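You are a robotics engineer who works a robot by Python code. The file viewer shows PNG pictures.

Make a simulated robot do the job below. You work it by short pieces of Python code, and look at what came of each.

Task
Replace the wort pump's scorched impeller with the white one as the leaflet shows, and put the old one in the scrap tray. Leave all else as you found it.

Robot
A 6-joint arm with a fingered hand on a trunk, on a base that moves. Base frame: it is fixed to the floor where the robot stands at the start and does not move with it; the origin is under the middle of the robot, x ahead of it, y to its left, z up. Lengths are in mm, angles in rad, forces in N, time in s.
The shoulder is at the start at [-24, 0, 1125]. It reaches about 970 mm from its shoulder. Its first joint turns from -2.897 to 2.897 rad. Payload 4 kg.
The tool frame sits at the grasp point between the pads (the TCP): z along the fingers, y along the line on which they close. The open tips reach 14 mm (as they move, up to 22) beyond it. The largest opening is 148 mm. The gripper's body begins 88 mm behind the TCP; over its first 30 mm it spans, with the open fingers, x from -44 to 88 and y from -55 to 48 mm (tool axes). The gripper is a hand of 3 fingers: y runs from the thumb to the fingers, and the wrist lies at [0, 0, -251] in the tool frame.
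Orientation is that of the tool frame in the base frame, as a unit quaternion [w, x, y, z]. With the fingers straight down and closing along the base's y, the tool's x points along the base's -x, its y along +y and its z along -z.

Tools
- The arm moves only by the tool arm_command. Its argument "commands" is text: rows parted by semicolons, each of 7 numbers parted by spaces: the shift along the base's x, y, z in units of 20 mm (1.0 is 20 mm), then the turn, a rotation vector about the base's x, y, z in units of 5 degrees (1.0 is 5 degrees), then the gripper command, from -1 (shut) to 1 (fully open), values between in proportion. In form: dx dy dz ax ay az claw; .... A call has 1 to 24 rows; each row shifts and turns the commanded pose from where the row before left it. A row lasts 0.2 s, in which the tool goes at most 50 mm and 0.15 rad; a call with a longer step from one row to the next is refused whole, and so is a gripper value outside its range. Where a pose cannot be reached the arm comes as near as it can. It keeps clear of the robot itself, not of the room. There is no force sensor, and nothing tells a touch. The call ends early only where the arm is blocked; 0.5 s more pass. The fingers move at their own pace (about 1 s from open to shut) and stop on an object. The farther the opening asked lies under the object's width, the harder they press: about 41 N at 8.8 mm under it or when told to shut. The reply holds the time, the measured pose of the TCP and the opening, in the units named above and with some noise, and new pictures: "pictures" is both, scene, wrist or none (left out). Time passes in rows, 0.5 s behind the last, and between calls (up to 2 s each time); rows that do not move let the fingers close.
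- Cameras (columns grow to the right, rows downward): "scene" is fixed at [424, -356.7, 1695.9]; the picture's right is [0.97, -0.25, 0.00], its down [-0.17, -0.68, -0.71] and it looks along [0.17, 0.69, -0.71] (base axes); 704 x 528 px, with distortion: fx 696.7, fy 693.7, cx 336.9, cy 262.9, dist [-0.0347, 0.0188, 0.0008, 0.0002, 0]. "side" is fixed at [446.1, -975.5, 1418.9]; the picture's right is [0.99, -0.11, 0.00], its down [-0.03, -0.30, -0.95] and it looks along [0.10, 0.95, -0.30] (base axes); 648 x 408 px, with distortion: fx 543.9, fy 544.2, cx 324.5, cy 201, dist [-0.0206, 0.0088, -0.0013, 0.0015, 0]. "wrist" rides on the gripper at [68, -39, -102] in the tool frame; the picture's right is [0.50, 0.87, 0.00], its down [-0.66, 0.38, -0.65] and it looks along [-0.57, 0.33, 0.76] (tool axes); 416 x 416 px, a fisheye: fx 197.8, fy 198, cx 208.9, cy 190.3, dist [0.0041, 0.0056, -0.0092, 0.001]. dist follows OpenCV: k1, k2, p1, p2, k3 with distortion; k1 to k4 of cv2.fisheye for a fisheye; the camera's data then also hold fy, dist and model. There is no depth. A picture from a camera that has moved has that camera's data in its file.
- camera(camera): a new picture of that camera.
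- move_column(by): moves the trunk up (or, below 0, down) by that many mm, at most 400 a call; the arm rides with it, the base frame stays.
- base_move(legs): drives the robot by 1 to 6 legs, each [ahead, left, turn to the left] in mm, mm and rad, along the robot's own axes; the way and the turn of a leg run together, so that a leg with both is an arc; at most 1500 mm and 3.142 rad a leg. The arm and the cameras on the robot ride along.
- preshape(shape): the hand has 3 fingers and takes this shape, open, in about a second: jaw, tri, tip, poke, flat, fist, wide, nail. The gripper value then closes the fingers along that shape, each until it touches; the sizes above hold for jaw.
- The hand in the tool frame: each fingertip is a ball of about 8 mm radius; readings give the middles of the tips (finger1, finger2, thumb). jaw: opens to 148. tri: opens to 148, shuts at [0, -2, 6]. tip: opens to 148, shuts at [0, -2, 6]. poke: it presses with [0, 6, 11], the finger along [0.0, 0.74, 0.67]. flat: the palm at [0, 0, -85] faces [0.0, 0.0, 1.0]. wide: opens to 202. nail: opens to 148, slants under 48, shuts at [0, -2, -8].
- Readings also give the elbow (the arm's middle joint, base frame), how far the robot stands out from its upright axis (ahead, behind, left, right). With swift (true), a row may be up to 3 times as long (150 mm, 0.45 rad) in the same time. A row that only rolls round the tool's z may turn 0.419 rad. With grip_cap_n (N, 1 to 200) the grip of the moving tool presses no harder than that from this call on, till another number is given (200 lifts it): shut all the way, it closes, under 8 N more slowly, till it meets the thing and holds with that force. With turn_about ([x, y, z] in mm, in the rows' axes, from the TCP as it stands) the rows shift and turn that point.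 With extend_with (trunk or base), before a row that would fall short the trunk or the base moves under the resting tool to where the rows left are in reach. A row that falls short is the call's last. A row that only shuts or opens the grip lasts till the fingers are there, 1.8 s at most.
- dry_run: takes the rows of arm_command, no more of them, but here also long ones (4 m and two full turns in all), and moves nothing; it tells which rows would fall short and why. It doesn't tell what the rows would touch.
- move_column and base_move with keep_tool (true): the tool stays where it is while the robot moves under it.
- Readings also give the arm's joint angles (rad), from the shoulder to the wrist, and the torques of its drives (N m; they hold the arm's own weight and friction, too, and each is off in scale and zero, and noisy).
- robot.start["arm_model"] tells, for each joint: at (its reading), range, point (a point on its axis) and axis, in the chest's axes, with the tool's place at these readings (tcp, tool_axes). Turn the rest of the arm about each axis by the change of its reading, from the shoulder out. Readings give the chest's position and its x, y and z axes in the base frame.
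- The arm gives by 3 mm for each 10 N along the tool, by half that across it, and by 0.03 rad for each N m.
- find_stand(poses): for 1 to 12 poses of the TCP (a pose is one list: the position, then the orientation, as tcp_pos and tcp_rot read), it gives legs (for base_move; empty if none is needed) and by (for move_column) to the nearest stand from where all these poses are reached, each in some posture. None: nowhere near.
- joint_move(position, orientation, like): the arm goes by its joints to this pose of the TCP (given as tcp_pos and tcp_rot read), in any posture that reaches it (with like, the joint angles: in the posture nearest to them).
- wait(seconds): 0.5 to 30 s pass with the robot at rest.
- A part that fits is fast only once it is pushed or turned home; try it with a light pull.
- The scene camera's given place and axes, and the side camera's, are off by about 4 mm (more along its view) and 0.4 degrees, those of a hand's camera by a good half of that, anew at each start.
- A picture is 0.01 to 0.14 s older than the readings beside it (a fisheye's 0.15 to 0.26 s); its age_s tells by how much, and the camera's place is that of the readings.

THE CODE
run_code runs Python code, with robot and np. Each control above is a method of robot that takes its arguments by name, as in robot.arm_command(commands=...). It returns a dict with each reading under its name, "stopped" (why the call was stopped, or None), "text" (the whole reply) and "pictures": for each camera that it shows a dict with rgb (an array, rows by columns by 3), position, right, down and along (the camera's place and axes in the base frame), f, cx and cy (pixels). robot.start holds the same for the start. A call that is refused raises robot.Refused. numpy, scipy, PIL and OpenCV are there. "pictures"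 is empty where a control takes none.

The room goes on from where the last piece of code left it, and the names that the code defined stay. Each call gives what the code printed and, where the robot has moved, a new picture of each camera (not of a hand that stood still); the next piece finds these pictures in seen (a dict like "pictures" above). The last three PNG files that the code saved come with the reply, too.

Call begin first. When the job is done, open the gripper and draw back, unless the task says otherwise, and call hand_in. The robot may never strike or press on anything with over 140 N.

Request:
begin()

```text
The code runs in /workdir/runs/start0.
clock: 0.0
tcp_pos: [455.6, -205.4, 1098.2]
tcp_rot: [0.0, 0.0, 1.0, 0.0]
grip_width: 148.0
shape: jaw
fingertips: [[71.2, 40.1, 6.2], [-71.1, 41.0, 6.2], [0.0, -82.1, 5.7]]
joint angles: [0.431, 0.304, 0.0, 1.553, 0.061, 1.164, -2.023]
joint torques: [0.71, -16.88, -0.48, -6.47, -0.04, 0.01, -0.05]
elbow: [154.4, -61.0, 1449.4]
trunk travel left (down, up): [-275.0, 42.0]
robot x, y, heading: [1.7, 0.6, 0.0]
stands out: [538.0, 278.0, 347.0, 296.0]
chest position: [-54.0, -0.3, 1129.2]
chest axes: [[0.9912, 0.0, -0.1322], [0.0, 1.0, 0.0], [0.1322, 0.0, 0.9912]]
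at 0 s; pictures: scene, wrist, side
```

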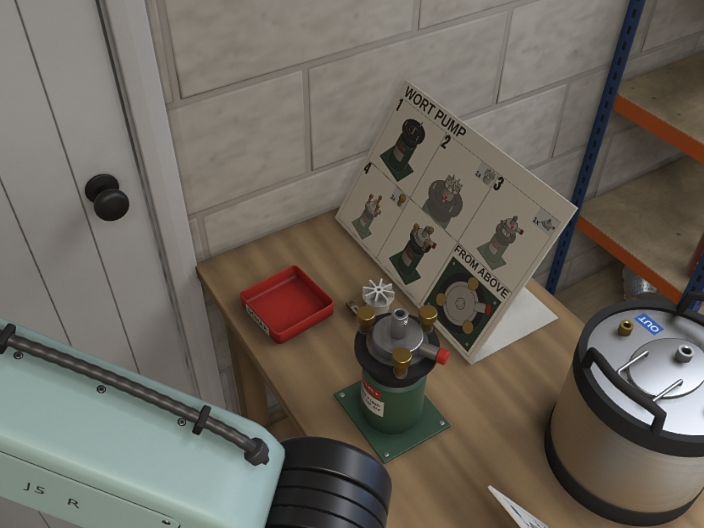

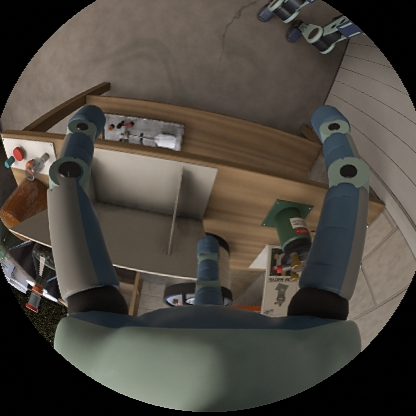

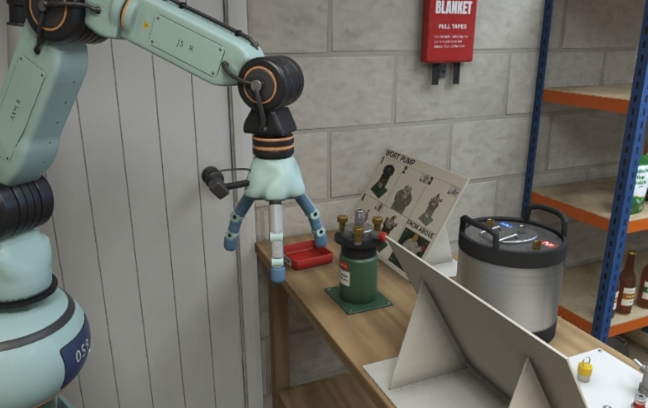

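```python
from PIL import Image
import cv2, os
print(robot.start.keys())
print({k:v for k,v in robot.start.items() if k not in ('pictures','text')})
P=robot.start['pictures']
for k,v in P.items():
    print(k,{a:b for a,b in v.items() if a!='rgb'})
def crop(rgb,box,s,name):
    im=Image.fromarray(rgb).crop(box); im=im.resize((int(im.width*s),int(im.height*s)),Image.LANCZOS); im.save(name)
crop(P['scene']['rgb'],(320,70,590,370),4,'a.png')
crop(P['scene']['rgb'],(220,240,480,480),4,'b.png')
crop(P['side']['rgb'],(240,130,500,330),4,'c.png')
```

```text
dict_keys(['stopped', 'text', 'clock', 'tcp_pos', 'tcp_rot', 'grip_width', 'shape', 'fingertips', 'joint angles', 'joint torques', 'elbow', 'trunk travel left (down, up)', 'robot x, y, heading', 'stands out', 'chest position', 'chest axes', 'pictures', 'arm_model'])
{'stopped': None, 'clock': 0.0, 'tcp_pos': [455.6, -205.4, 1098.2], 'tcp_rot': [0.0, 0.0, 1.0, 0.0], 'grip_width': 148.0, 'shape': 'jaw', 'fingertips': [[71.2, 40.1, 6.2], [-71.1, 41.0, 6.2], [0.0, -82.1, 5.7]], 'joint angles': [0.431, 0.304, 0.0, 1.553, 0.061, 1.164, -2.023], 'joint torques': [0.71, -16.88, -0.48, -6.47, -0.04, 0.01, -0.05], 'elbow': [154.4, -61.0, 1449.4], 'trunk travel left (down, up)': [-275.0, 42.0], 'robot x, y, heading': [1.7, 0.6, 0.0], 'stands out': [538.0, 278.0, 347.0, 296.0], 'chest position': [-54.0, -0.3, 1129.2], 'chest axes': [[0.9912, 0.0, -0.1322], [0.0, 1.0, 0.0], [0.1322, 0.0, 0.9912]], 'arm_model': {'at': [0.43127, 0.30421, 0.0, 1.55352, 0.06021, 1.16396, -2.02284], 'range': [[-2.86234, 2.86234], [-1.46608, 2.05949], [0.0, 0.0], [0.03491, 2.56563], [-2.86234, 2.86234], [-2.00713, 2.00713], [-3.00197, 3.00197]], 'point': [[30.0, 0.0, -167.5], [30.0, 0.0, 0.0], [60.6, -14.1, 107.2], [164.8, -62.0, 345.8], [270.9, -110.9, 351.0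], [475.7, -205.1, 284.5], [485.0, -205.1, 215.1]], 'axis': [[0.0, 0.0, -1.0], [0.4181, 0.9084, 0.0], [0.0, 0.0, 0.0], [0.4181, 0.9084, 0.0], [0.8713, -0.401, -0.283], [0.4328, 0.8996, 0.0577], [0.1322, 0.0, -0.9912]], 'slides': [False, False, False, False, False, False, False], 'tcp': [508.8, -205.1, 36.0], 'tool_axes': [[-0.9912, -0.0002, -0.1322], [-0.0002, 1.0, 0.0], [0.1322, 0.0, -0.9912]]}}
scene {'position': array([ 424. , -356.7, 1695.9]), 'right': array([ 0.9694, -0.2456,  0.    ]), 'down': array([-0.1732, -0.6836, -0.709 ]), 'along': array([ 0.1742,  0.6873, -0.7052]), 'f': 696.7, 'cx': 336.9, 'cy': 262.9, 'fy': 693.7, 'dist': array([-0.0347,  0.0188,  0.0008,  0.0002,  0.    ]), 'model': 'radial', 'age_s': 0.076}
wrist {'position': array([ 387.3, -243.4, 1201.8]), 'right': array([-0.4993,  0.8664, -0.0011]), 'down': array([0.6552, 0.3784, 0.6538]), 'along': array([ 0.567 ,  0.3257, -0.7566]), 'f': 197.8, 'cx': 208.9, 'cy': 190.3, 'fy': 198.0, 'dist': array([ 0.0041,  0.0056, -0.0092,  0.001 ]), 'model': 'fisheye', 'age_s': 0.162}
side {'position': array([ 446.1, -975.5, 1418.9]), 'right': array([ 0.9939, -0.1099,  0.    ]), 'down': array([-0.033 , -0.2982, -0.9539]), 'along': array([ 0.1048,  0.9482, -0.3   ]), 'f': 543.9, 'cx': 324.5, 'cy': 201.0, 'fy': 544.2, 'dist': array([-0.0206,  0.0088, -0.0013,  0.0015,  0.    ]), 'model': 'radial', 'age_s': 0.067}
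at 0 s; pictures: a.png, b.png, c.png
```

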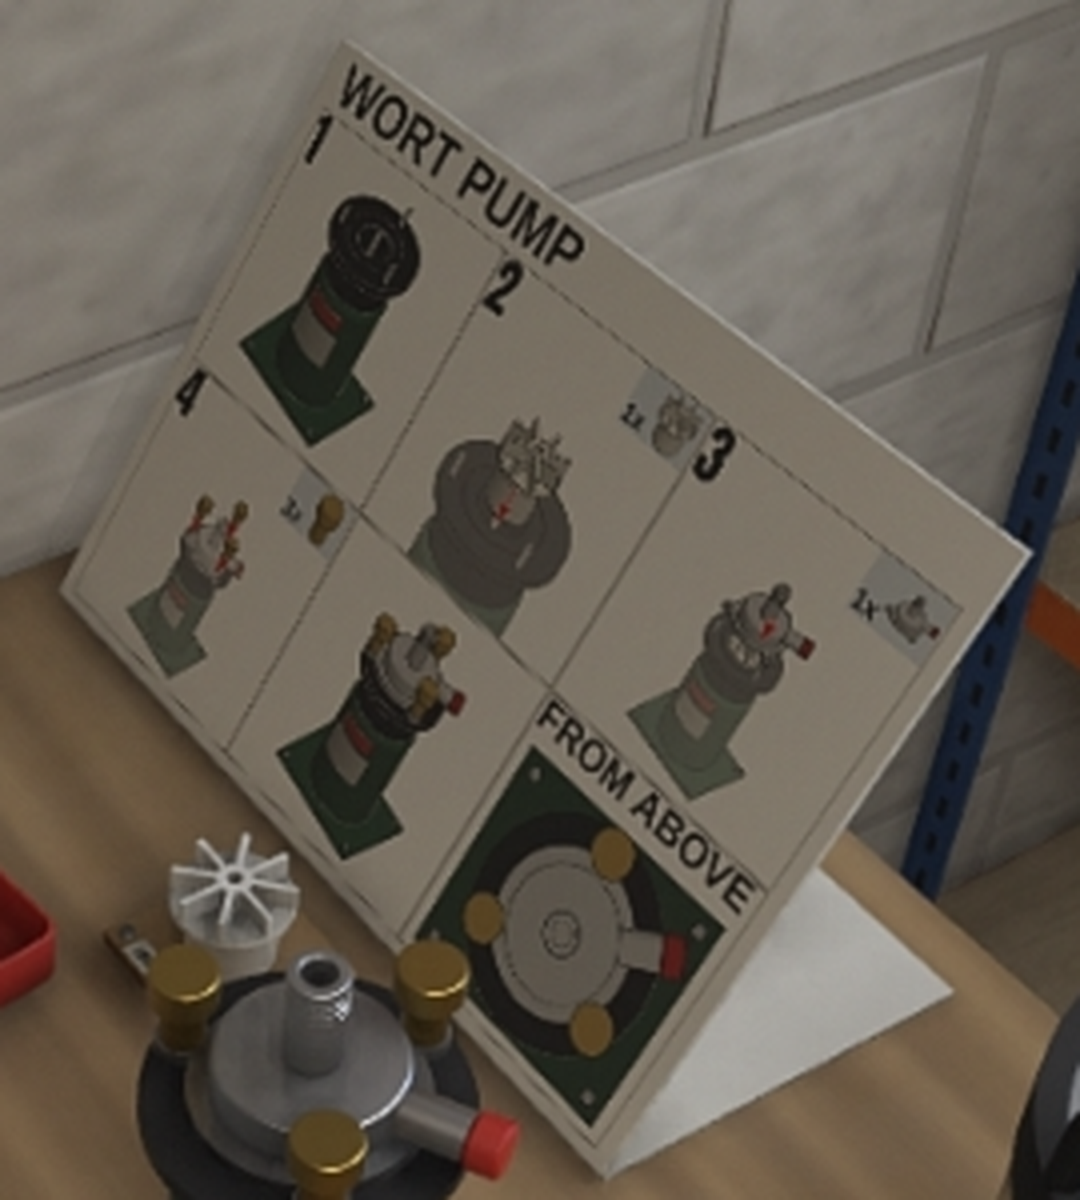

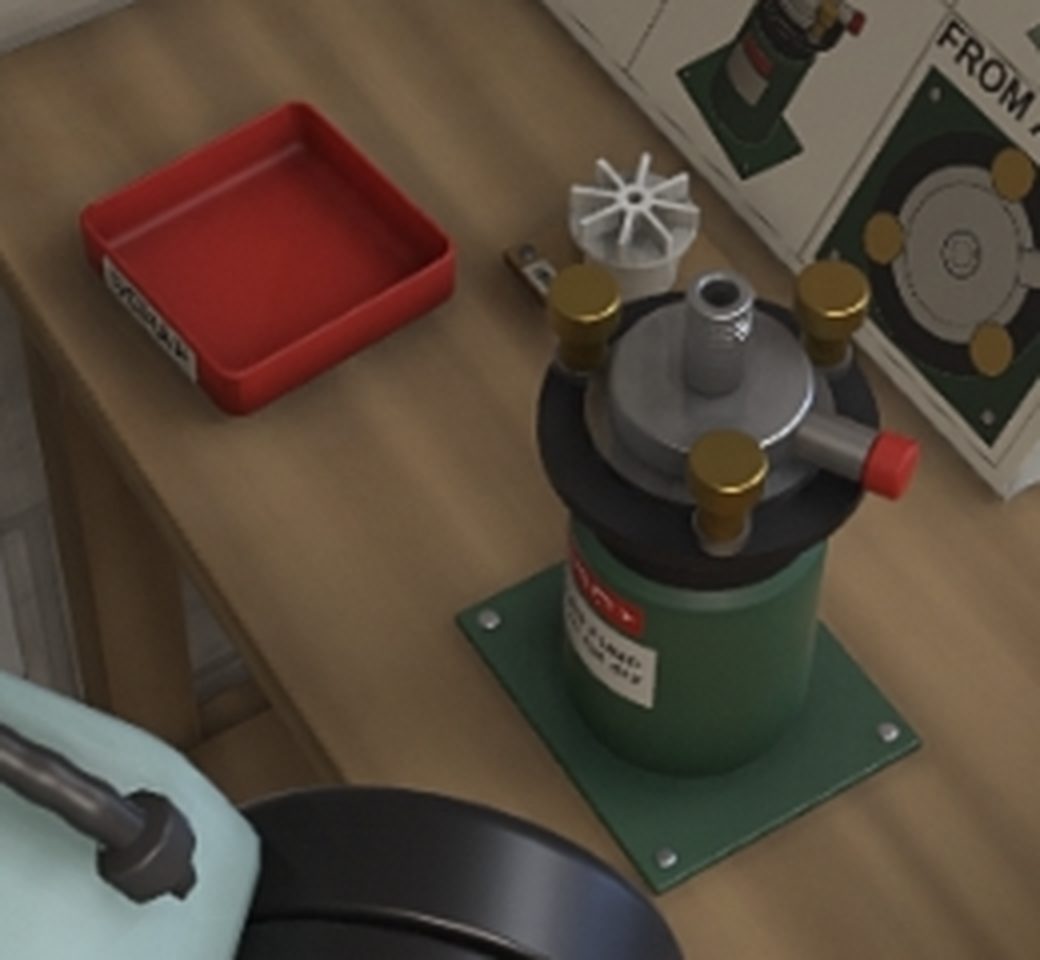

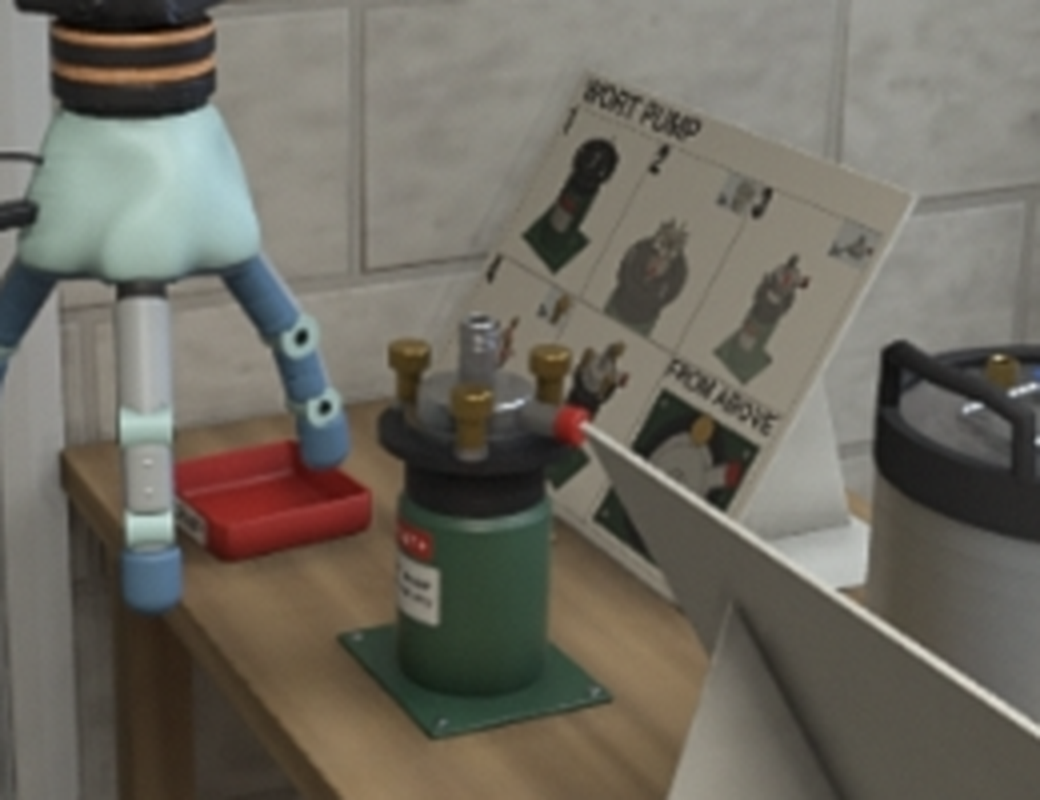

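```python
from scipy.spatial.transform import Rotation as Rot
from scipy.optimize import least_squares
np.set_printoptions(precision=1,suppress=True,linewidth=160)
def Rcam(c): return np.array([c['right'],c['down'],c['along']],float)
def Kmat(c): return np.array([[c['f'],0,c['cx']],[0,c['fy'],c['cy']],[0,0,1.]])
def ray(c,uv):
    p=np.array(uv,float).reshape(1,1,2)
    if c['model']=='fisheye':
        x=(uv[0]-c['cx'])/c['f']; y=(uv[1]-c['cy'])/c['fy']; td=np.hypot(x,y); t=td; k=c['dist']
        for _ in range(30): t=td/(1+k[0]*t**2+k[1]*t**4+k[2]*t**6+k[3]*t**8)
        d=np.array([np.sin(t)*x/max(td,1e-9),np.sin(t)*y/max(td,1e-9),np.cos(t)])
    else:
        q=cv2.undistortPoints(p,Kmat(c),np.array(c['dist'],float))[0,0]; d=np.array([q[0],q[1],1])
    d=Rcam(c).T@d
    return np.array(c['position'],float),d/np.linalg.norm(d)
def proj(c,X):
    X=np.atleast_2d(np.array(X,float)); q=(X-np.array(c['position']))@Rcam(c).T
    k=c['dist']
    if c['model']=='fisheye':
        r=np.hypot(q[:,0],q[:,1]); t=np.arctan2(r,q[:,2]); td=t*(1+k[0]*t**2+k[1]*t**4+k[2]*t**6+k[3]*t**8)
        x=td*q[:,0]/np.maximum(r,1e-9); y=td*q[:,1]/np.maximum(r,1e-9)
    else:
        a=q[:,0]/q[:,2]; b=q[:,1]/q[:,2]; r2=a*a+b*b; s=1+k[0]*r2+k[1]*r2**2+k[4]*r2**3
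        x=a*s+2*k[2]*a*b+k[3]*(r2+2*a*a); y=b*s+k[2]*(r2+2*b*b)+2*k[3]*a*b
    return np.stack([c['f']*x+c['cx'],c['fy']*y+c['cy']],1)
def tri(obs):
    A=np.zeros((3,3)); b=np.zeros(3)
    rs=[ray(c,uv) for c,uv in obs]
    for o,d in rs:
        M=np.eye(3)-np.outer(d,d); A+=M; b+=M@o
    X=np.linalg.solve(A,b)
    return X,[round(float(np.linalg.norm(np.cross(X-o,d))),1) for o,d in rs]
def onz(c,uv,z):
    o,d=ray(c,uv); return o+d*(z-o[2])/d[2]
S0=P['scene']; D0=P['side']
def b_(x,y): return (220+x/4-0.5,240+y/4-0.5)
def c_(x,y): return (240+x/4-0.5,130+y/4-0.5)
def a_(x,y): return (320+x/4-0.5,70+y/4-0.5)
pts={'inlet':(b_(719,292),c_(480,320)),'nutL':(b_(584,290),c_(409,346)),'nutR':(b_(833,288),c_(550,352)),'nutF':(b_(728,458),c_(472,394)),
'red':(b_(897,466),c_(574,426)),'baseL':(b_(457,617),c_(339,637)),'baseF':(b_(660,890),c_(436,737)),'baseR':(b_(920,741),c_(611,696)),
'trayF':(b_(232,378),c_(222,527)),'trayR':(b_(453,250),c_(370,490)),'leafTL':(a_(346,40),c_(586,69)),'leafTR':(a_(1030,550),c_(916,194)),'tabcorner':((197,265),c_(62,452))}
for k,(u,v) in pts.items(): print(k,*tri([(S0,u),(D0,v)]))
```

```text
inlet [ 650.2  190.4 1025.7] [5.5, 5.5]
nutL [ 614.6  222.6 1000.6] [4.8, 4.8]
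nutR [ 695.1  203.8 1000. ] [4.8, 4.8]
nutF [639.7 146.4 997.5] [4.4, 4.4]
red [698.  145.1 976.4] [4.3, 4.3]
baseL [574.3 236.  807.3] [5.0, 5.0]
baseF [615.5 106.9 806.8] [4.8, 4.8]
baseR [724.7 140.7 808.1] [4.2, 4.2]
trayF [509.8 350.  834.8] [4.2, 4.2]
trayR [612.3 392.  838.5] [5.6, 5.6]
leafTL [ 816.2  672.4 1067.1] [6.4, 6.4]
leafTR [ 940.9  285.5 1065. ] [5.5, 5.5]
tabcorner [401.3 566.8 806.8] [4.0, 4.0]
at 0 s; pictures: none, as the robot has not moved
```

```python
crop(P['wrist']['rgb'],(0,0,416,416),2.6,'a.png')
crop(P['side']['rgb'],(340,180,648,408),3.5,'b.png')
last=robot.start
def q2R(q): return Rot.from_quat([q[1],q[2],q[3],q[0]])
def R2q(R): q=R.as_quat(); return [float(q[3]),float(q[0]),float(q[1]),float(q[2])]
def show(r):
    print('pos',r['tcp_pos'],'rot',r['tcp_rot'],'w',r['grip_width'],'stop',r['stopped'],'t',r['clock'])
    print(' q',r['joint angles'],'tau',r['joint torques'])
print(robot.start['text'])
r=robot.dry_run(commands="0 0 0 0 0 0 1; 2 10 3 0 0 0 1")
print(r['text'])
```

```text
clock: 0.0
tcp_pos: [455.6, -205.4, 1098.2]
tcp_rot: [0.0, 0.0, 1.0, 0.0]
grip_width: 148.0
shape: jaw
fingertips: [[71.2, 40.1, 6.2], [-71.1, 41.0, 6.2], [0.0, -82.1, 5.7]]
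joint angles: [0.431, 0.304, 0.0, 1.553, 0.061, 1.164, -2.023]
joint torques: [0.71, -16.88, -0.48, -6.47, -0.04, 0.01, -0.05]
elbow: [154.4, -61.0, 1449.4]
trunk travel left (down, up): [-275.0, 42.0]
robot x, y, heading: [1.7, 0.6, 0.0]
stands out: [538.0, 278.0, 347.0, 296.0]
chest position: [-54.0, -0.3, 1129.2]
chest axes: [[0.9912, 0.0, -0.1322], [0.0, 1.0, 0.0], [0.1322, 0.0, 0.9912]]
every row is in reach
fingertips at the last pose, as now bent (base frame): [[424.0, 36.0, 1152.0], [566.0, 36.0, 1152.0], [495.0, -87.0, 1152.0]]
at 0 s; pictures: scene, wrist, side, a.png, b.png
```

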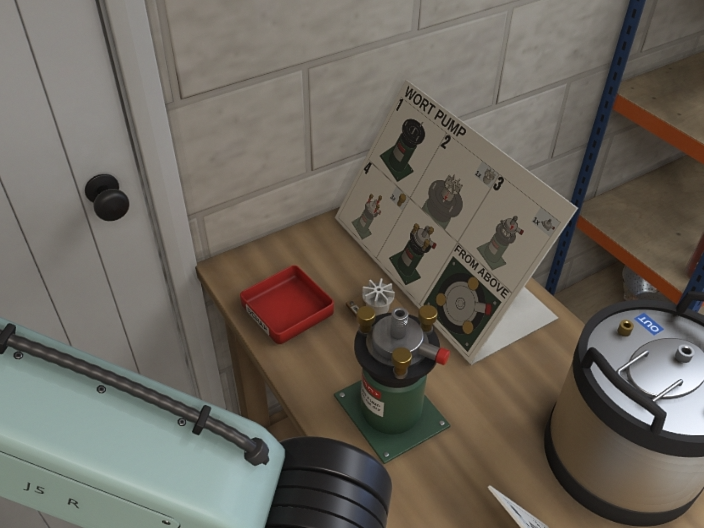

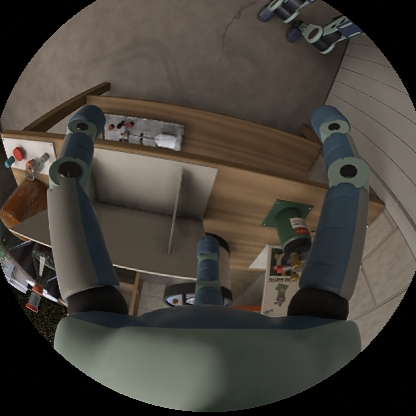

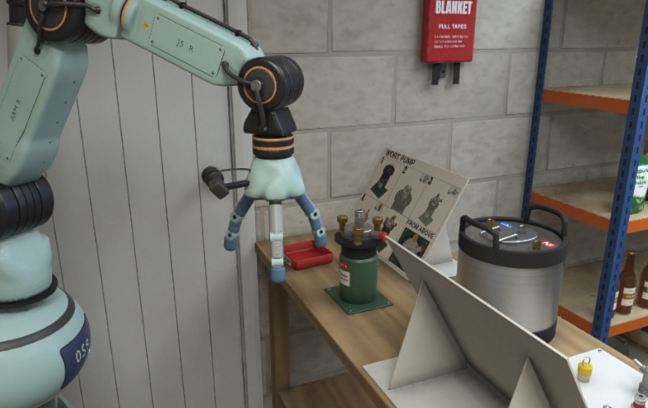

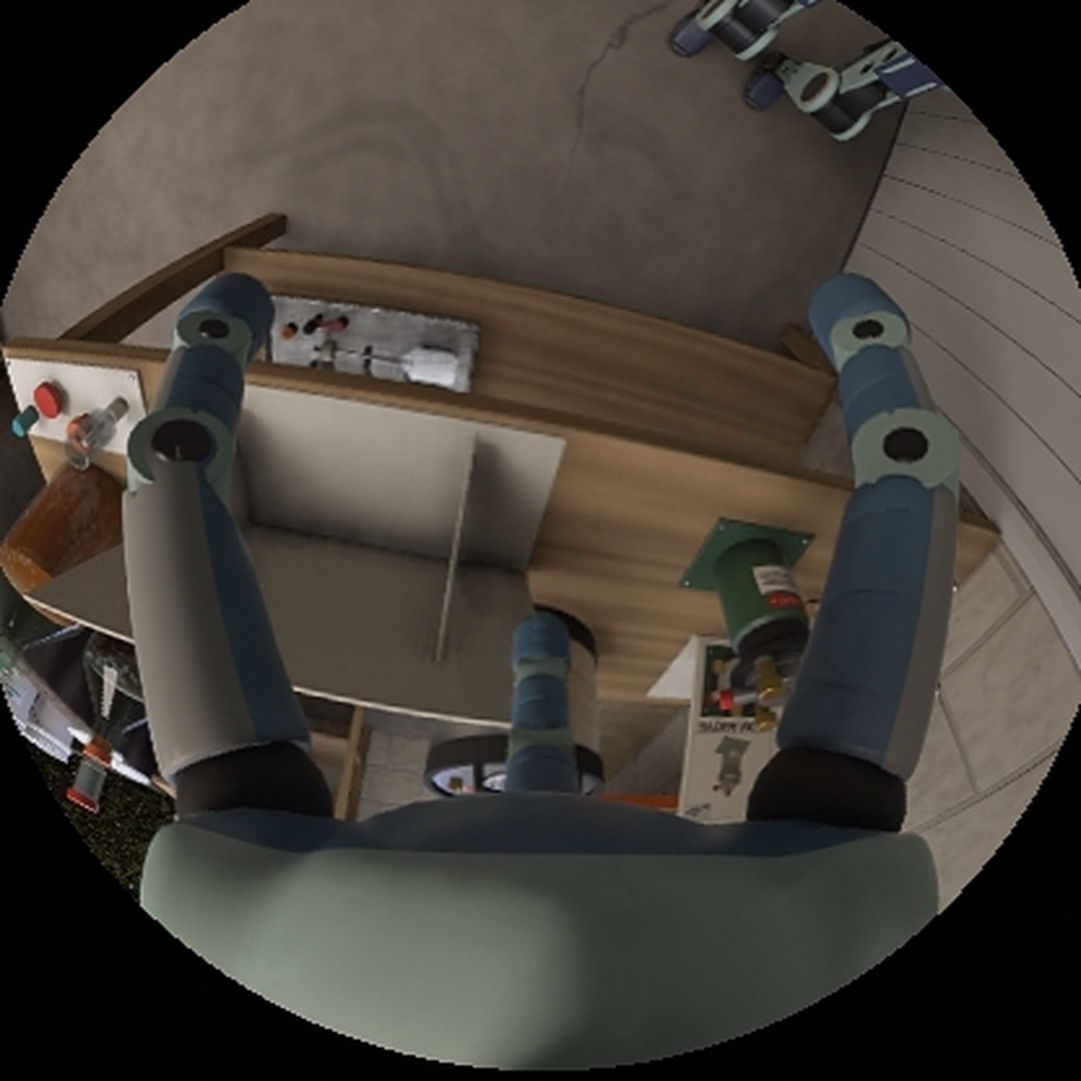

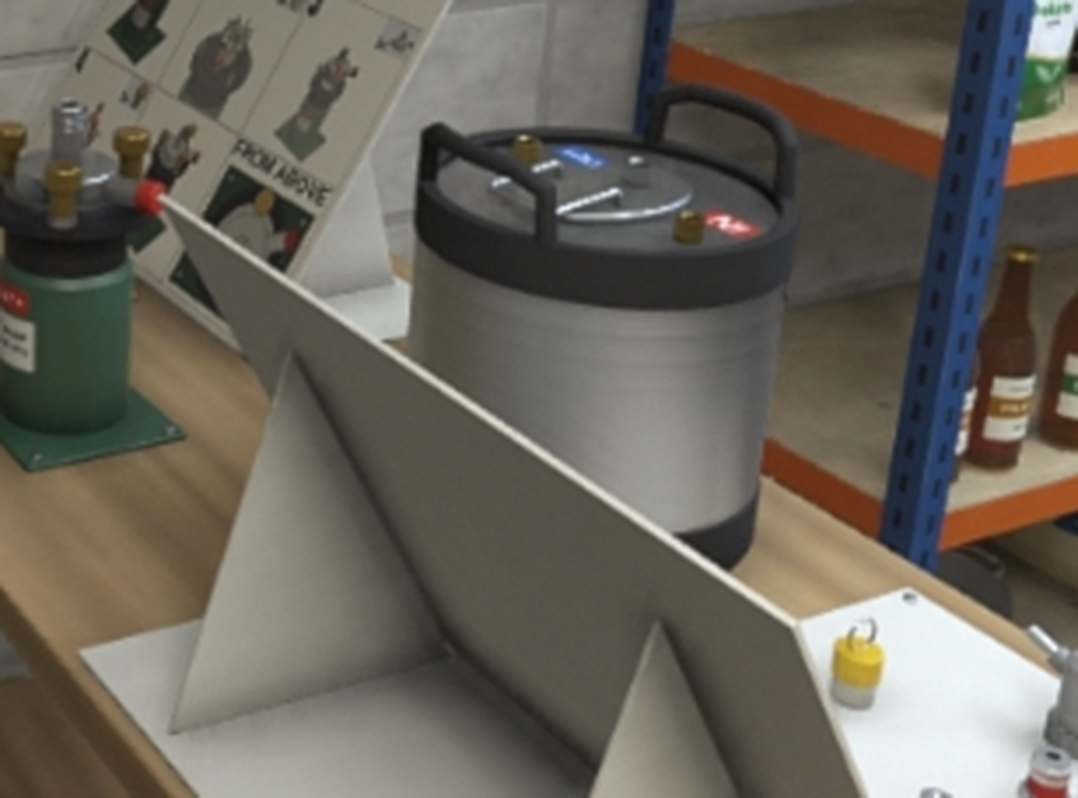

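```python
print('knob',tri([(S0,(111,204)),(D0,(217,188))]))
print('board corner',tri([(S0,(488,486)),(D0,(387,237))]))
state={'r':robot.start,'g':1.0}
def upd(r):
    state['r']=r; return r
def cur():
    r=state['r']; return np.array(r['tcp_pos'],float), q2R(r['tcp_rot'])
def rows_for(dp,rv,g,step=30,astep=0.12,nmin=1):
    n=int(max(nmin,np.ceil(np.linalg.norm(dp)/step),np.ceil(np.linalg.norm(rv)/astep)))
    row=list(np.array(dp)/n/20)+list(np.degrees(np.array(rv))/n/5)+[g]
    return [row]*n
def send(rows,pictures='none',**kw):
    r=None
    for i in range(0,len(rows),24):
        ch=rows[i:i+24]
        s='; '.join(' '.join('%.5f'%x for x in row) for row in ch)
        r=upd(robot.arm_command(commands=s,pictures=pictures if i+24>=len(rows) else 'none',**kw))
        if r['stopped']: print('STOPPED',r['stopped']); break
    return r
def Rdown(yaw_deg):
    # tool straight down; yaw 0 = start orientation (tool y along base +y)
    return Rot.from_euler('z',yaw_deg,degrees=True)*q2R([0,0,1,0])
def move(p=None,R=None,g=None,step=30,astep=0.12,**kw):
    p0,R0=cur()
    if g is not None: state['g']=g
    dp=np.zeros(3) if p is None else np.array(p,float)-p0
    rv=np.zeros(3) if R is None else (R*R0.inv()).as_rotvec()
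    return send(rows_for(dp,rv,state['g'],step,astep),**kw)
r=move([455,-205,1170]); 
r=move([520,120,1170]); show(r); print(r['text'])
```

```text
knob (array([294.3, 550.3, 987. ]), [9.4, 9.4])
board corner (array([ 653.7,  -75.7, 1060.8]), [5.5, 5.5])
pos [519.8, 119.6, 1171.0] rot [0.0, 0.0, 1.0, 0.0] w 148.0 stop None t 4.0
 q [-0.237, 0.361, 0.0, 1.236, -0.033, 1.417, -1.33] tau [-0.14, -18.65, -0.53, -6.34, 0.07, -0.04, -0.1]
clock: 4.0
tcp_pos: [519.8, 119.6, 1171.0]
tcp_rot: [0.0, 0.0, 1.0, 0.0]
grip_width: 148.0
shape: jaw
fingertips: [[71.2, 40.1, 6.2], [-71.1, 41.0, 6.2], [0.0, -82.1, 5.7]]
joint angles: [-0.237, 0.361, 0.0, 1.236, -0.033, 1.417, -1.33]
joint torques: [-0.14, -18.65, -0.53, -6.34, 0.07, -0.04, -0.1]
elbow: [180.4, 39.3, 1436.9]
joints allow a turn about the tool's z of: [4.189, -1.571]
trunk travel left (down, up): [-275.0, 42.0]
robot x, y, heading: [1.7, 0.6, 0.0]
stands out: [602.0, 278.0, 347.0, 260.0]
chest position: [-53.9, -0.3, 1129.2]
chest axes: [[0.9912, 0.0, -0.1323], [0.0, 1.0, 0.0], [0.1323, 0.0, 0.9912]]
at 4 s; pictures: scene, wrist, side
```

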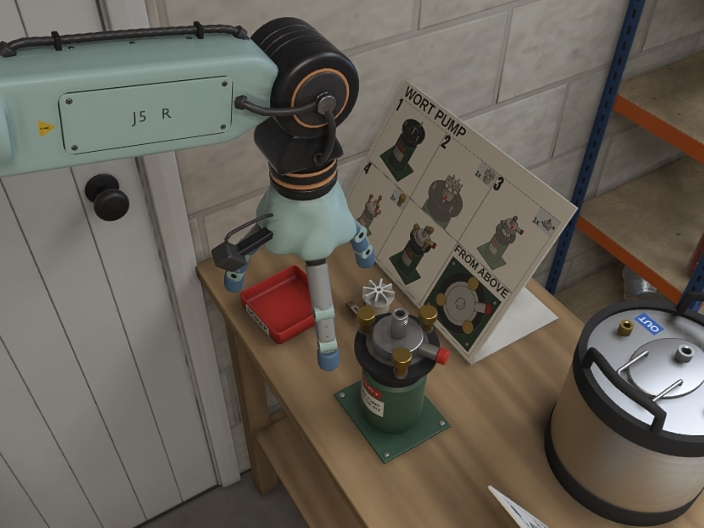

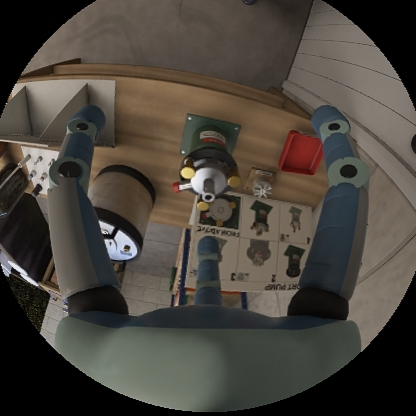

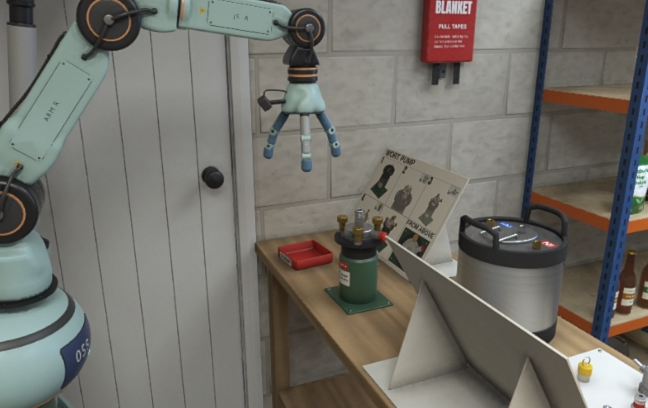

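```python
LOG=[]
def snap(names=('scene','wrist','side')):
    out={}
    for n in names:
        r=robot.camera(camera=n); out[n]=r['pictures'][n]; out[n]['tcp']=(r.get('tcp_pos'),r.get('tcp_rot')); 
        if 'tcp_pos' in r: upd(r)
    out['r']=state['r']; LOG.append(out); return out
s=snap(); print(s['wrist']['tcp'],s['wrist']['position'])
W0=P['wrist']
print('feet',onz(W0,(262,17),30),onz(W0,(291,37),30))
print('leaf bottom',onz(S0,(336,215),808),onz(S0,(472,363),808))
print('imp',tri([(S0,(378.5,289)),(s['wrist'],(262.5,191))]))
dq=[0,0,1,0]
r=robot.find_stand(poses=[[650,190,1000]+dq,[650,190,1150]+dq,[690,340,850]+dq,[690,340,1100]+dq,[540,400,850]+dq]); print(r['text'])
crop(s['wrist']['rgb'],(150,90,340,310),5,'a.png')
```

```text
(None, None) [ 452.7   83.7 1272.7]
feet [  62.8 -104.1   30. ] [56.3 93.7 30. ]
leaf bottom [674.2 637.6 808. ] [795.  237.9 808. ]
imp (array([685.1, 390.8, 857. ]), [4.7, 4.7])
legs: [[225.0, 150.0, 0.0]]
by: 0.0
at 4 s; pictures: scene, wrist, side, a.png
```

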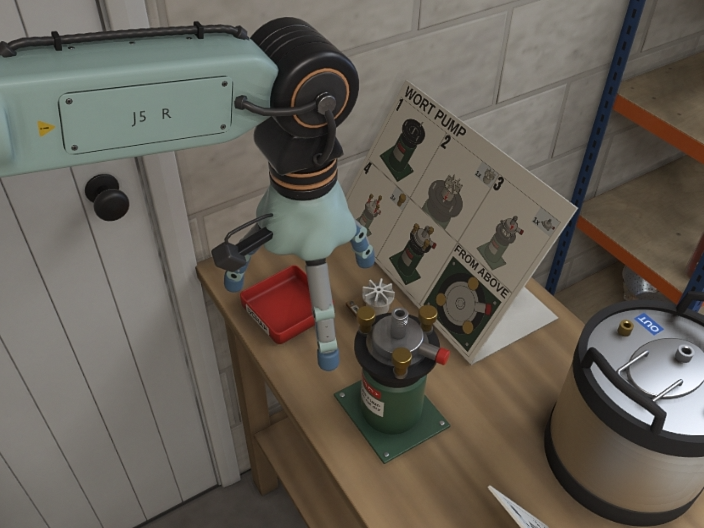

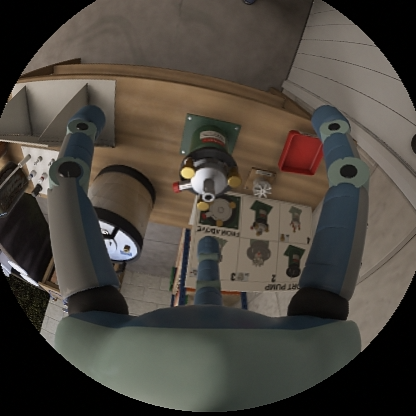

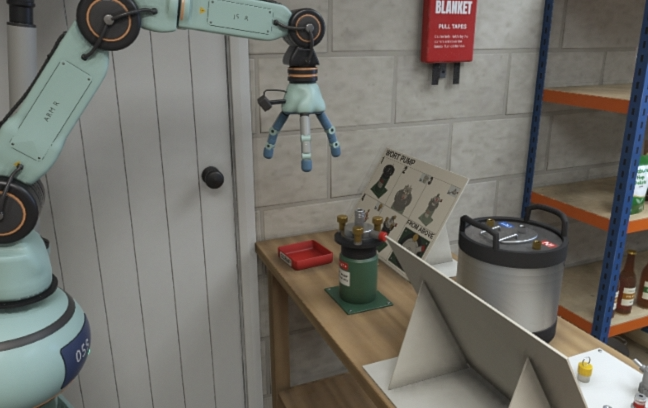

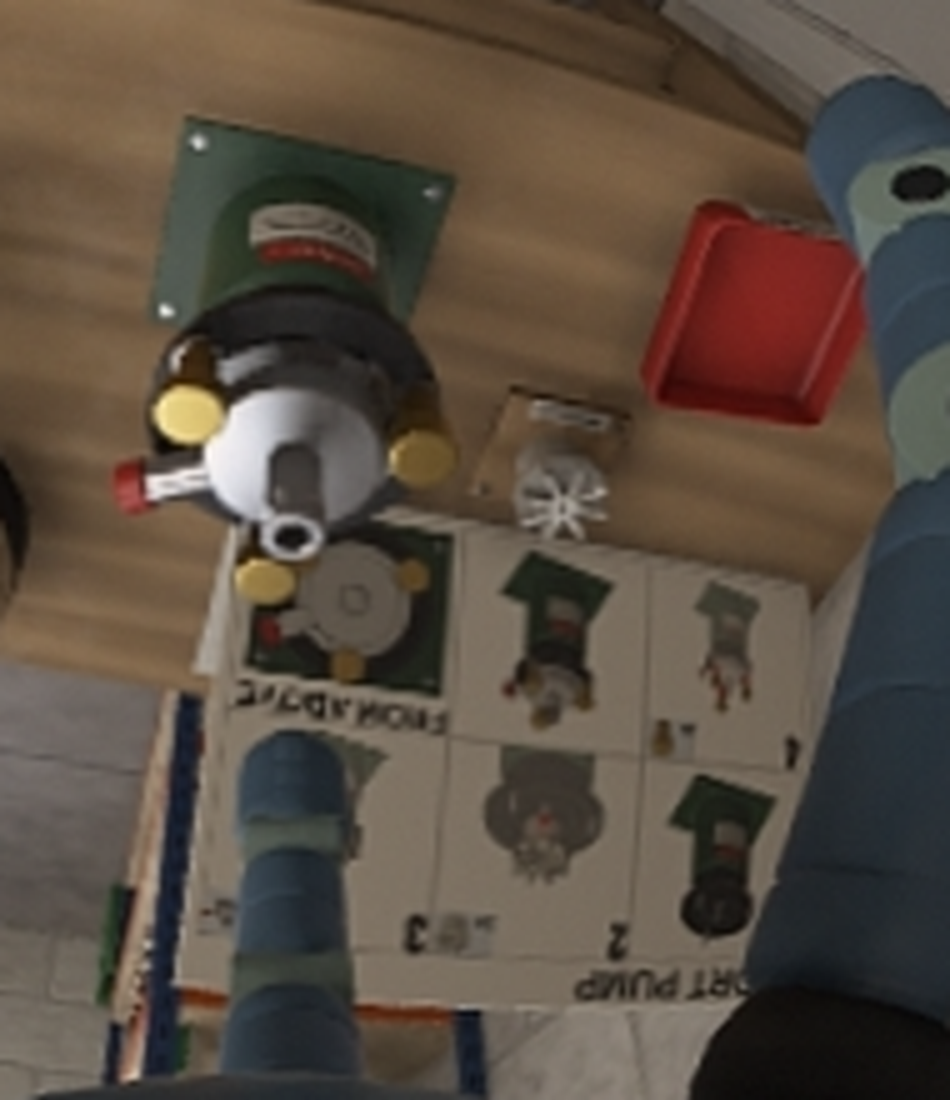

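```python
r=upd(robot.base_move(legs=[[215,80,0]])); print(r['text'])
```

```text
clock: 6.1
tcp_pos: [733.1, 198.8, 1170.7]
tcp_rot: [0.0, 0.002, 1.0, 0.0]
grip_width: 148.0
shape: jaw
fingertips: [[71.2, 40.1, 6.2], [-71.1, 41.0, 6.2], [0.0, -82.1, 5.7]]
joint angles: [-0.236, 0.361, 0.0, 1.237, -0.031, 1.415, -1.333]
joint torques: [-0.49, -17.78, -0.54, -6.66, 0.04, 0.07, -0.06]
elbow: [396.5, 117.8, 1437.6]
trunk travel left (down, up): [-275.0, 42.0]
robot x, y, heading: [212.9, 83.0, -0.001]
stands out: [603.0, 278.0, 347.0, 260.0]
chest position: [159.9, 81.2, 1129.8]
chest axes: [[0.9912, -0.003, -0.1327], [0.0031, 1.0, -0.0001], [0.1327, -0.0003, 0.9912]]
at 6 s; pictures: scene, wrist, side
```

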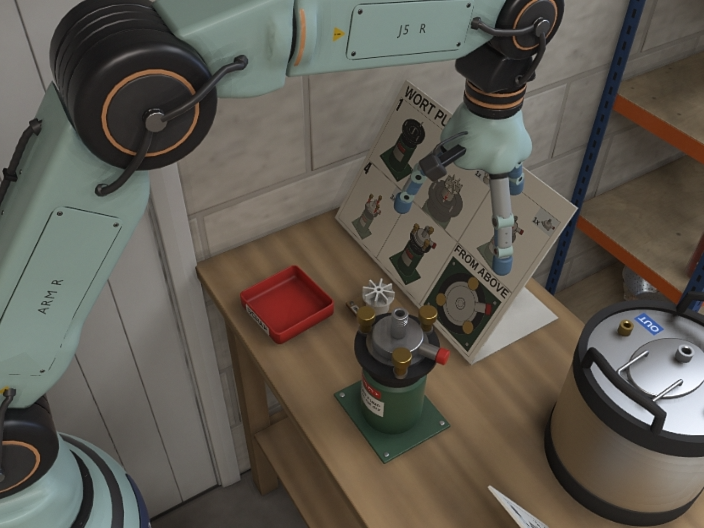

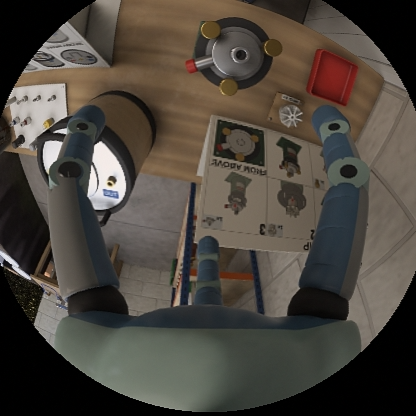

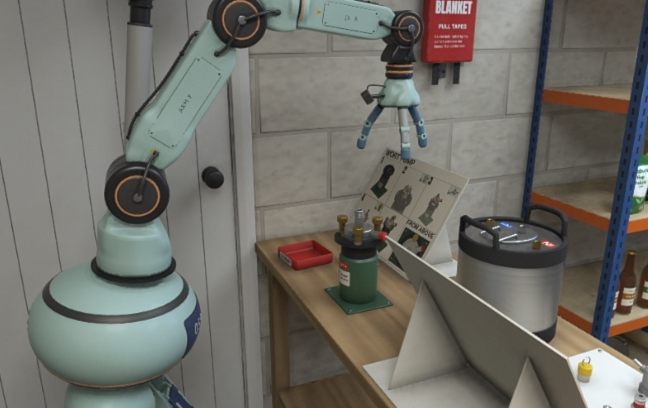

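```python
def snap(names=('scene','wrist','side')):
    out={}
    for n in names:
        r=robot.camera(camera=n); out[n]=r['pictures'][n]
    out['r']=state['r']; LOG.append(out); return out
def plane_view(c,O,ex,ey,w,h,res,name=None):
    # O = top-left, ex right, ey down (unit), w,h mm, res px/mm
    xs=(np.arange(int(w*res))+.5)/res; ys=(np.arange(int(h*res))+.5)/res
    X,Y=np.meshgrid(xs,ys)
    Pp=np.array(O)+X[...,None]*np.array(ex)+Y[...,None]*np.array(ey)
    uv=proj(c,Pp.reshape(-1,3)).reshape(X.shape+(2,)).astype(np.float32)
    im=cv2.remap(c['rgb'],uv[...,0],uv[...,1],cv2.INTER_CUBIC)
    if name: Image.fromarray(im).save(name)
    return im
s=snap()
move([690,400,1170],Rdown(-12)); r=move([715,430,1040]); show(r)
s=snap()
TL=np.array([816.2,672.4,1067.1]);TR=np.array([940.9,285.5,1065.]);BL=np.array([674.2,637.6,808.])
ex=(TR-TL)/np.linalg.norm(TR-TL); ey=BL-TL; ey-=ex*(ey@ex); ey/=np.linalg.norm(ey)
im=plane_view(s['wrist'],TL-ex*10-ey*10,ex,ey,430,320,3)
Image.fromarray(np.clip(im*1.5,0,255).astype(np.uint8)).save('a.png')
```

```text
pos [715.7, 427.7, 1043.1] rot [0.001, 0.104, 0.995, 0.0] w 148.0 stop None t 9.6
 q [-0.611, 0.674, 0.0, 1.1, -0.079, 1.26, -0.735] tau [-1.67, -21.46, -0.39, -6.94, 0.06, -0.03, -0.07]
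at 10 s; pictures: scene, wrist, side, a.png
```

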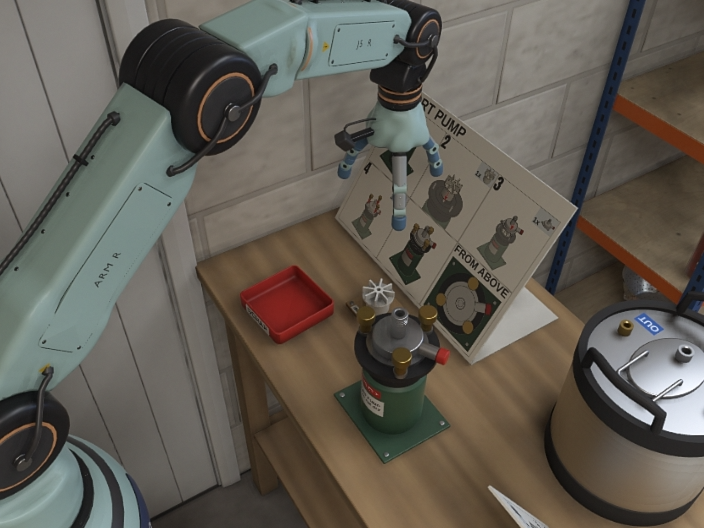

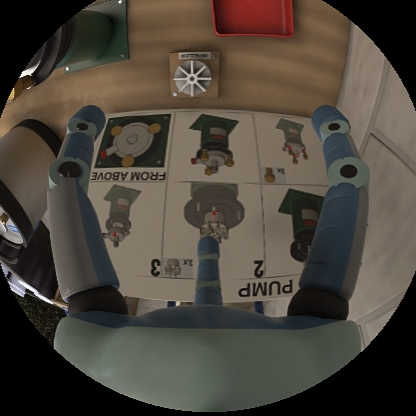

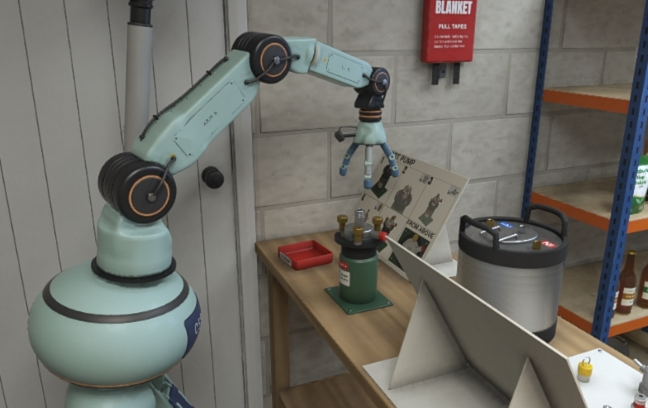

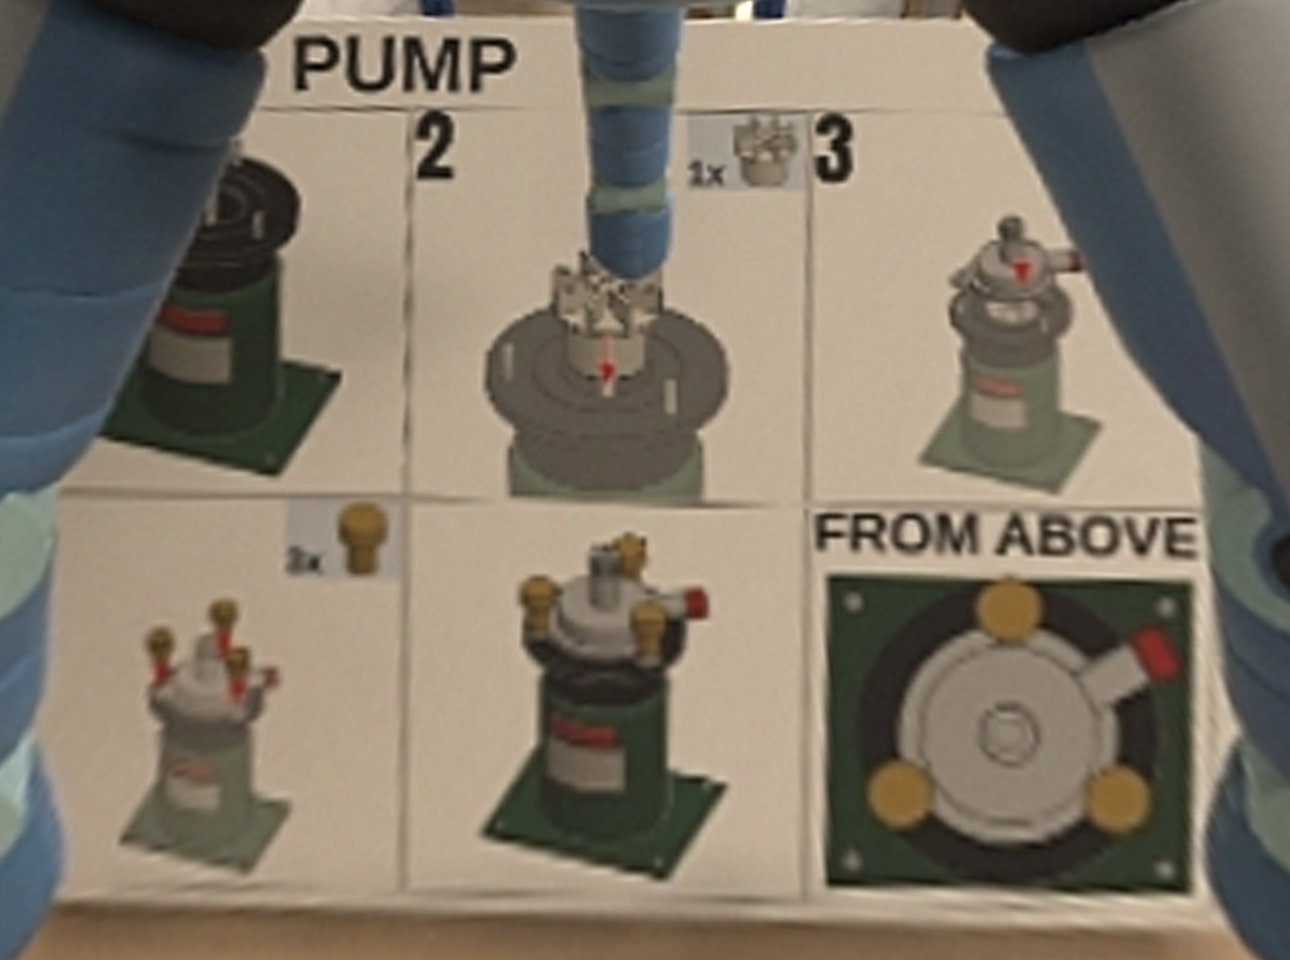

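```python
for i in range(6):
    r=send([[0,0,0,0,0,0,1]],pictures='wrist'); c=r['pictures']['wrist']
    p,R=cur()
    print(r['tcp_pos'],r['tcp_rot'],c['position'],R.inv().apply(np.array(c['position'])-p), np.round(R.inv().apply(c['along']),4).tolist(), r['joint angles'])
for i in range(4):
    c=robot.camera(camera='wrist'); print(c.keys()); c=c['pictures']['wrist']; print(c['position'],np.round(c['along'],4).tolist())
```

```text
[716.1, 428.1, 1042.6] [0.001, 0.104, 0.995, 0.001] [ 640.6  405.9 1145.2] [  69.1  -37.1 -102.8] [-0.5649, 0.3266, 0.7577] [-0.611, 0.674, 0.0, 1.101, -0.079, 1.258, -0.735]
[715.9, 427.9, 1042.7] [0.001, 0.104, 0.995, 0.001] [ 640.4  405.8 1145.4] [  69.1  -37.  -102.9] [-0.565, 0.3267, 0.7576] [-0.611, 0.674, 0.0, 1.101, -0.079, 1.258, -0.735]
[715.9, 427.9, 1042.7] [0.001, 0.104, 0.995, 0.001] [ 640.4  405.8 1145.4] [  69.1  -37.  -102.9] [-0.565, 0.3267, 0.7576] [-0.611, 0.674, 0.0, 1.101, -0.079, 1.258, -0.735]
[715.9, 427.9, 1042.7] [0.001, 0.104, 0.995, 0.001] [ 640.4  405.8 1145.4] [  69.1  -37.  -102.9] [-0.565, 0.3267, 0.7576] [-0.611, 0.674, 0.0, 1.101, -0.079, 1.258, -0.735]
[715.9, 427.9, 1042.7] [0.001, 0.104, 0.995, 0.001] [ 640.4  405.8 1145.4] [  69.1  -37.  -102.9] [-0.5649, 0.3267, 0.7576] [-0.611, 0.674, 0.0, 1.101, -0.079, 1.258, -0.735]
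[715.9, 427.9, 1042.7] [0.001, 0.104, 0.995, 0.001] [ 640.4  405.8 1145.4] [  69.1  -37.  -102.9] [-0.5649, 0.3267, 0.7577] [-0.611, 0.674, 0.0, 1.101, -0.079, 1.258, -0.735]
dict_keys(['stopped', 'text', 'taken', 'pictures'])
[ 640.4  405.8 1145.4] [0.6219, 0.2042, -0.756]
dict_keys(['stopped', 'text', 'taken', 'pictures'])
[ 640.4  405.8 1145.4] [0.6219, 0.2042, -0.756]
dict_keys(['stopped', 'text', 'taken', 'pictures'])
[ 640.4  405.8 1145.4] [0.6219, 0.2042, -0.756]
dict_keys(['stopped', 'text', 'taken', 'pictures'])
[ 640.4  405.8 1145.4] [0.6219, 0.2042, -0.756]
at 11 s; pictures: scene, wrist, side
```

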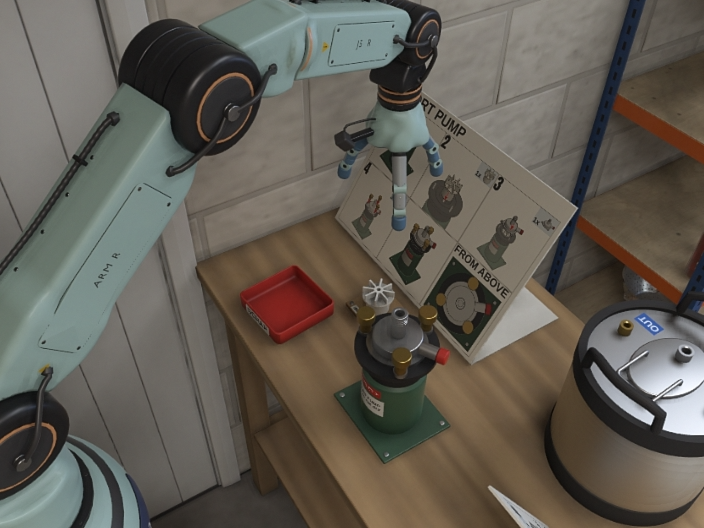

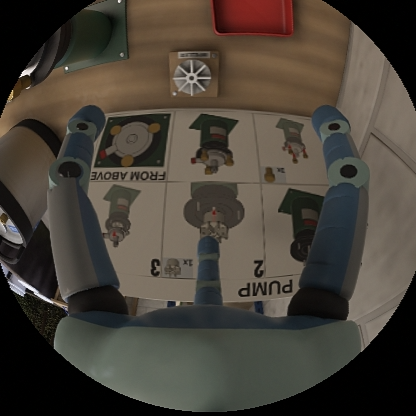

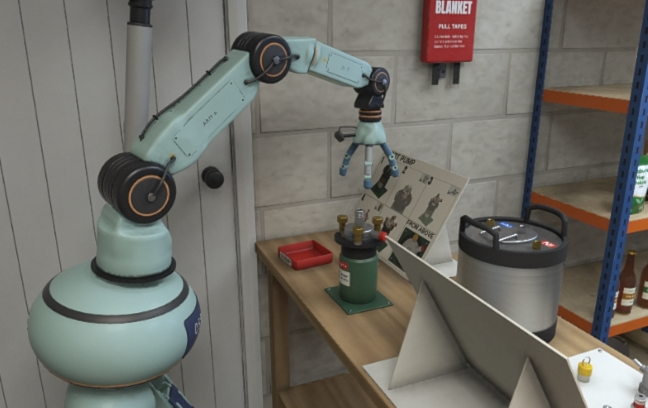

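```python
def look(c,target,half,size=900,up=(0,0,1),name=None,gain=1.0):
    # virtual pinhole view centred on target; half = half width in mm at target distance
    o=np.array(c['position'],float); d=np.array(target,float)-o; d/=np.linalg.norm(d)
    rt=np.cross(d,up); rt/=np.linalg.norm(rt); dn=np.cross(d,rt)
    im=plane_view(c,np.array(target)-half*rt-half*dn,rt,dn,2*half,2*half,size/(2*half))
    im=np.clip(im*gain,0,255).astype(np.uint8)
    if name: Image.fromarray(im).save(name)
    return im
def wavg(n=4,cam='wrist'):
    cs=[robot.camera(camera=cam)['pictures'][cam] for _ in range(n)]
    c=dict(cs[-1]); c['rgb']=np.mean([x['rgb'].astype(float) for x in cs],0).round().astype(np.uint8); c['r']=state['r']; return c
VIEWS=[]
def wv(n=3):
    c=wavg(n); VIEWS.append(c); return c
wv()
r=move([655,500,965]); show(r); c=wv()
im=plane_view(c,TL-ex*10-ey*10,ex,ey,290,320,3.5)
Image.fromarray(np.clip(im*1.5,0,255).astype(np.uint8)).save('a.png')
r=move([670,385,930]); show(r); c=wv()
look(c,[685,391,840],60,name='b.png',gain=1.3)
look(c,[650,190,985],80,name='c.png',gain=1.5)
```

```text
pos [656.8, 503.1, 962.4] rot [0.001, 0.105, 0.995, 0.0] w 148.0 stop None t 12.9
 q [-0.754, 0.757, 0.0, 1.206, -0.103, 1.082, -0.567] tau [-1.58, -22.92, -0.36, -5.98, 0.11, -0.05, -0.09]
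pos [666.7, 379.8, 932.1] rot [0.001, 0.104, 0.995, 0.002] w 148.0 stop None t 14.2
 q [-0.572, 0.621, 0.0, 1.548, -0.091, 0.86, -0.738] tau [-2.05, -19.9, -0.37, -5.81, -0.02, 0.08, -0.02]
at 14 s; pictures: scene, wrist, side, a.png, b.png, c.png
```

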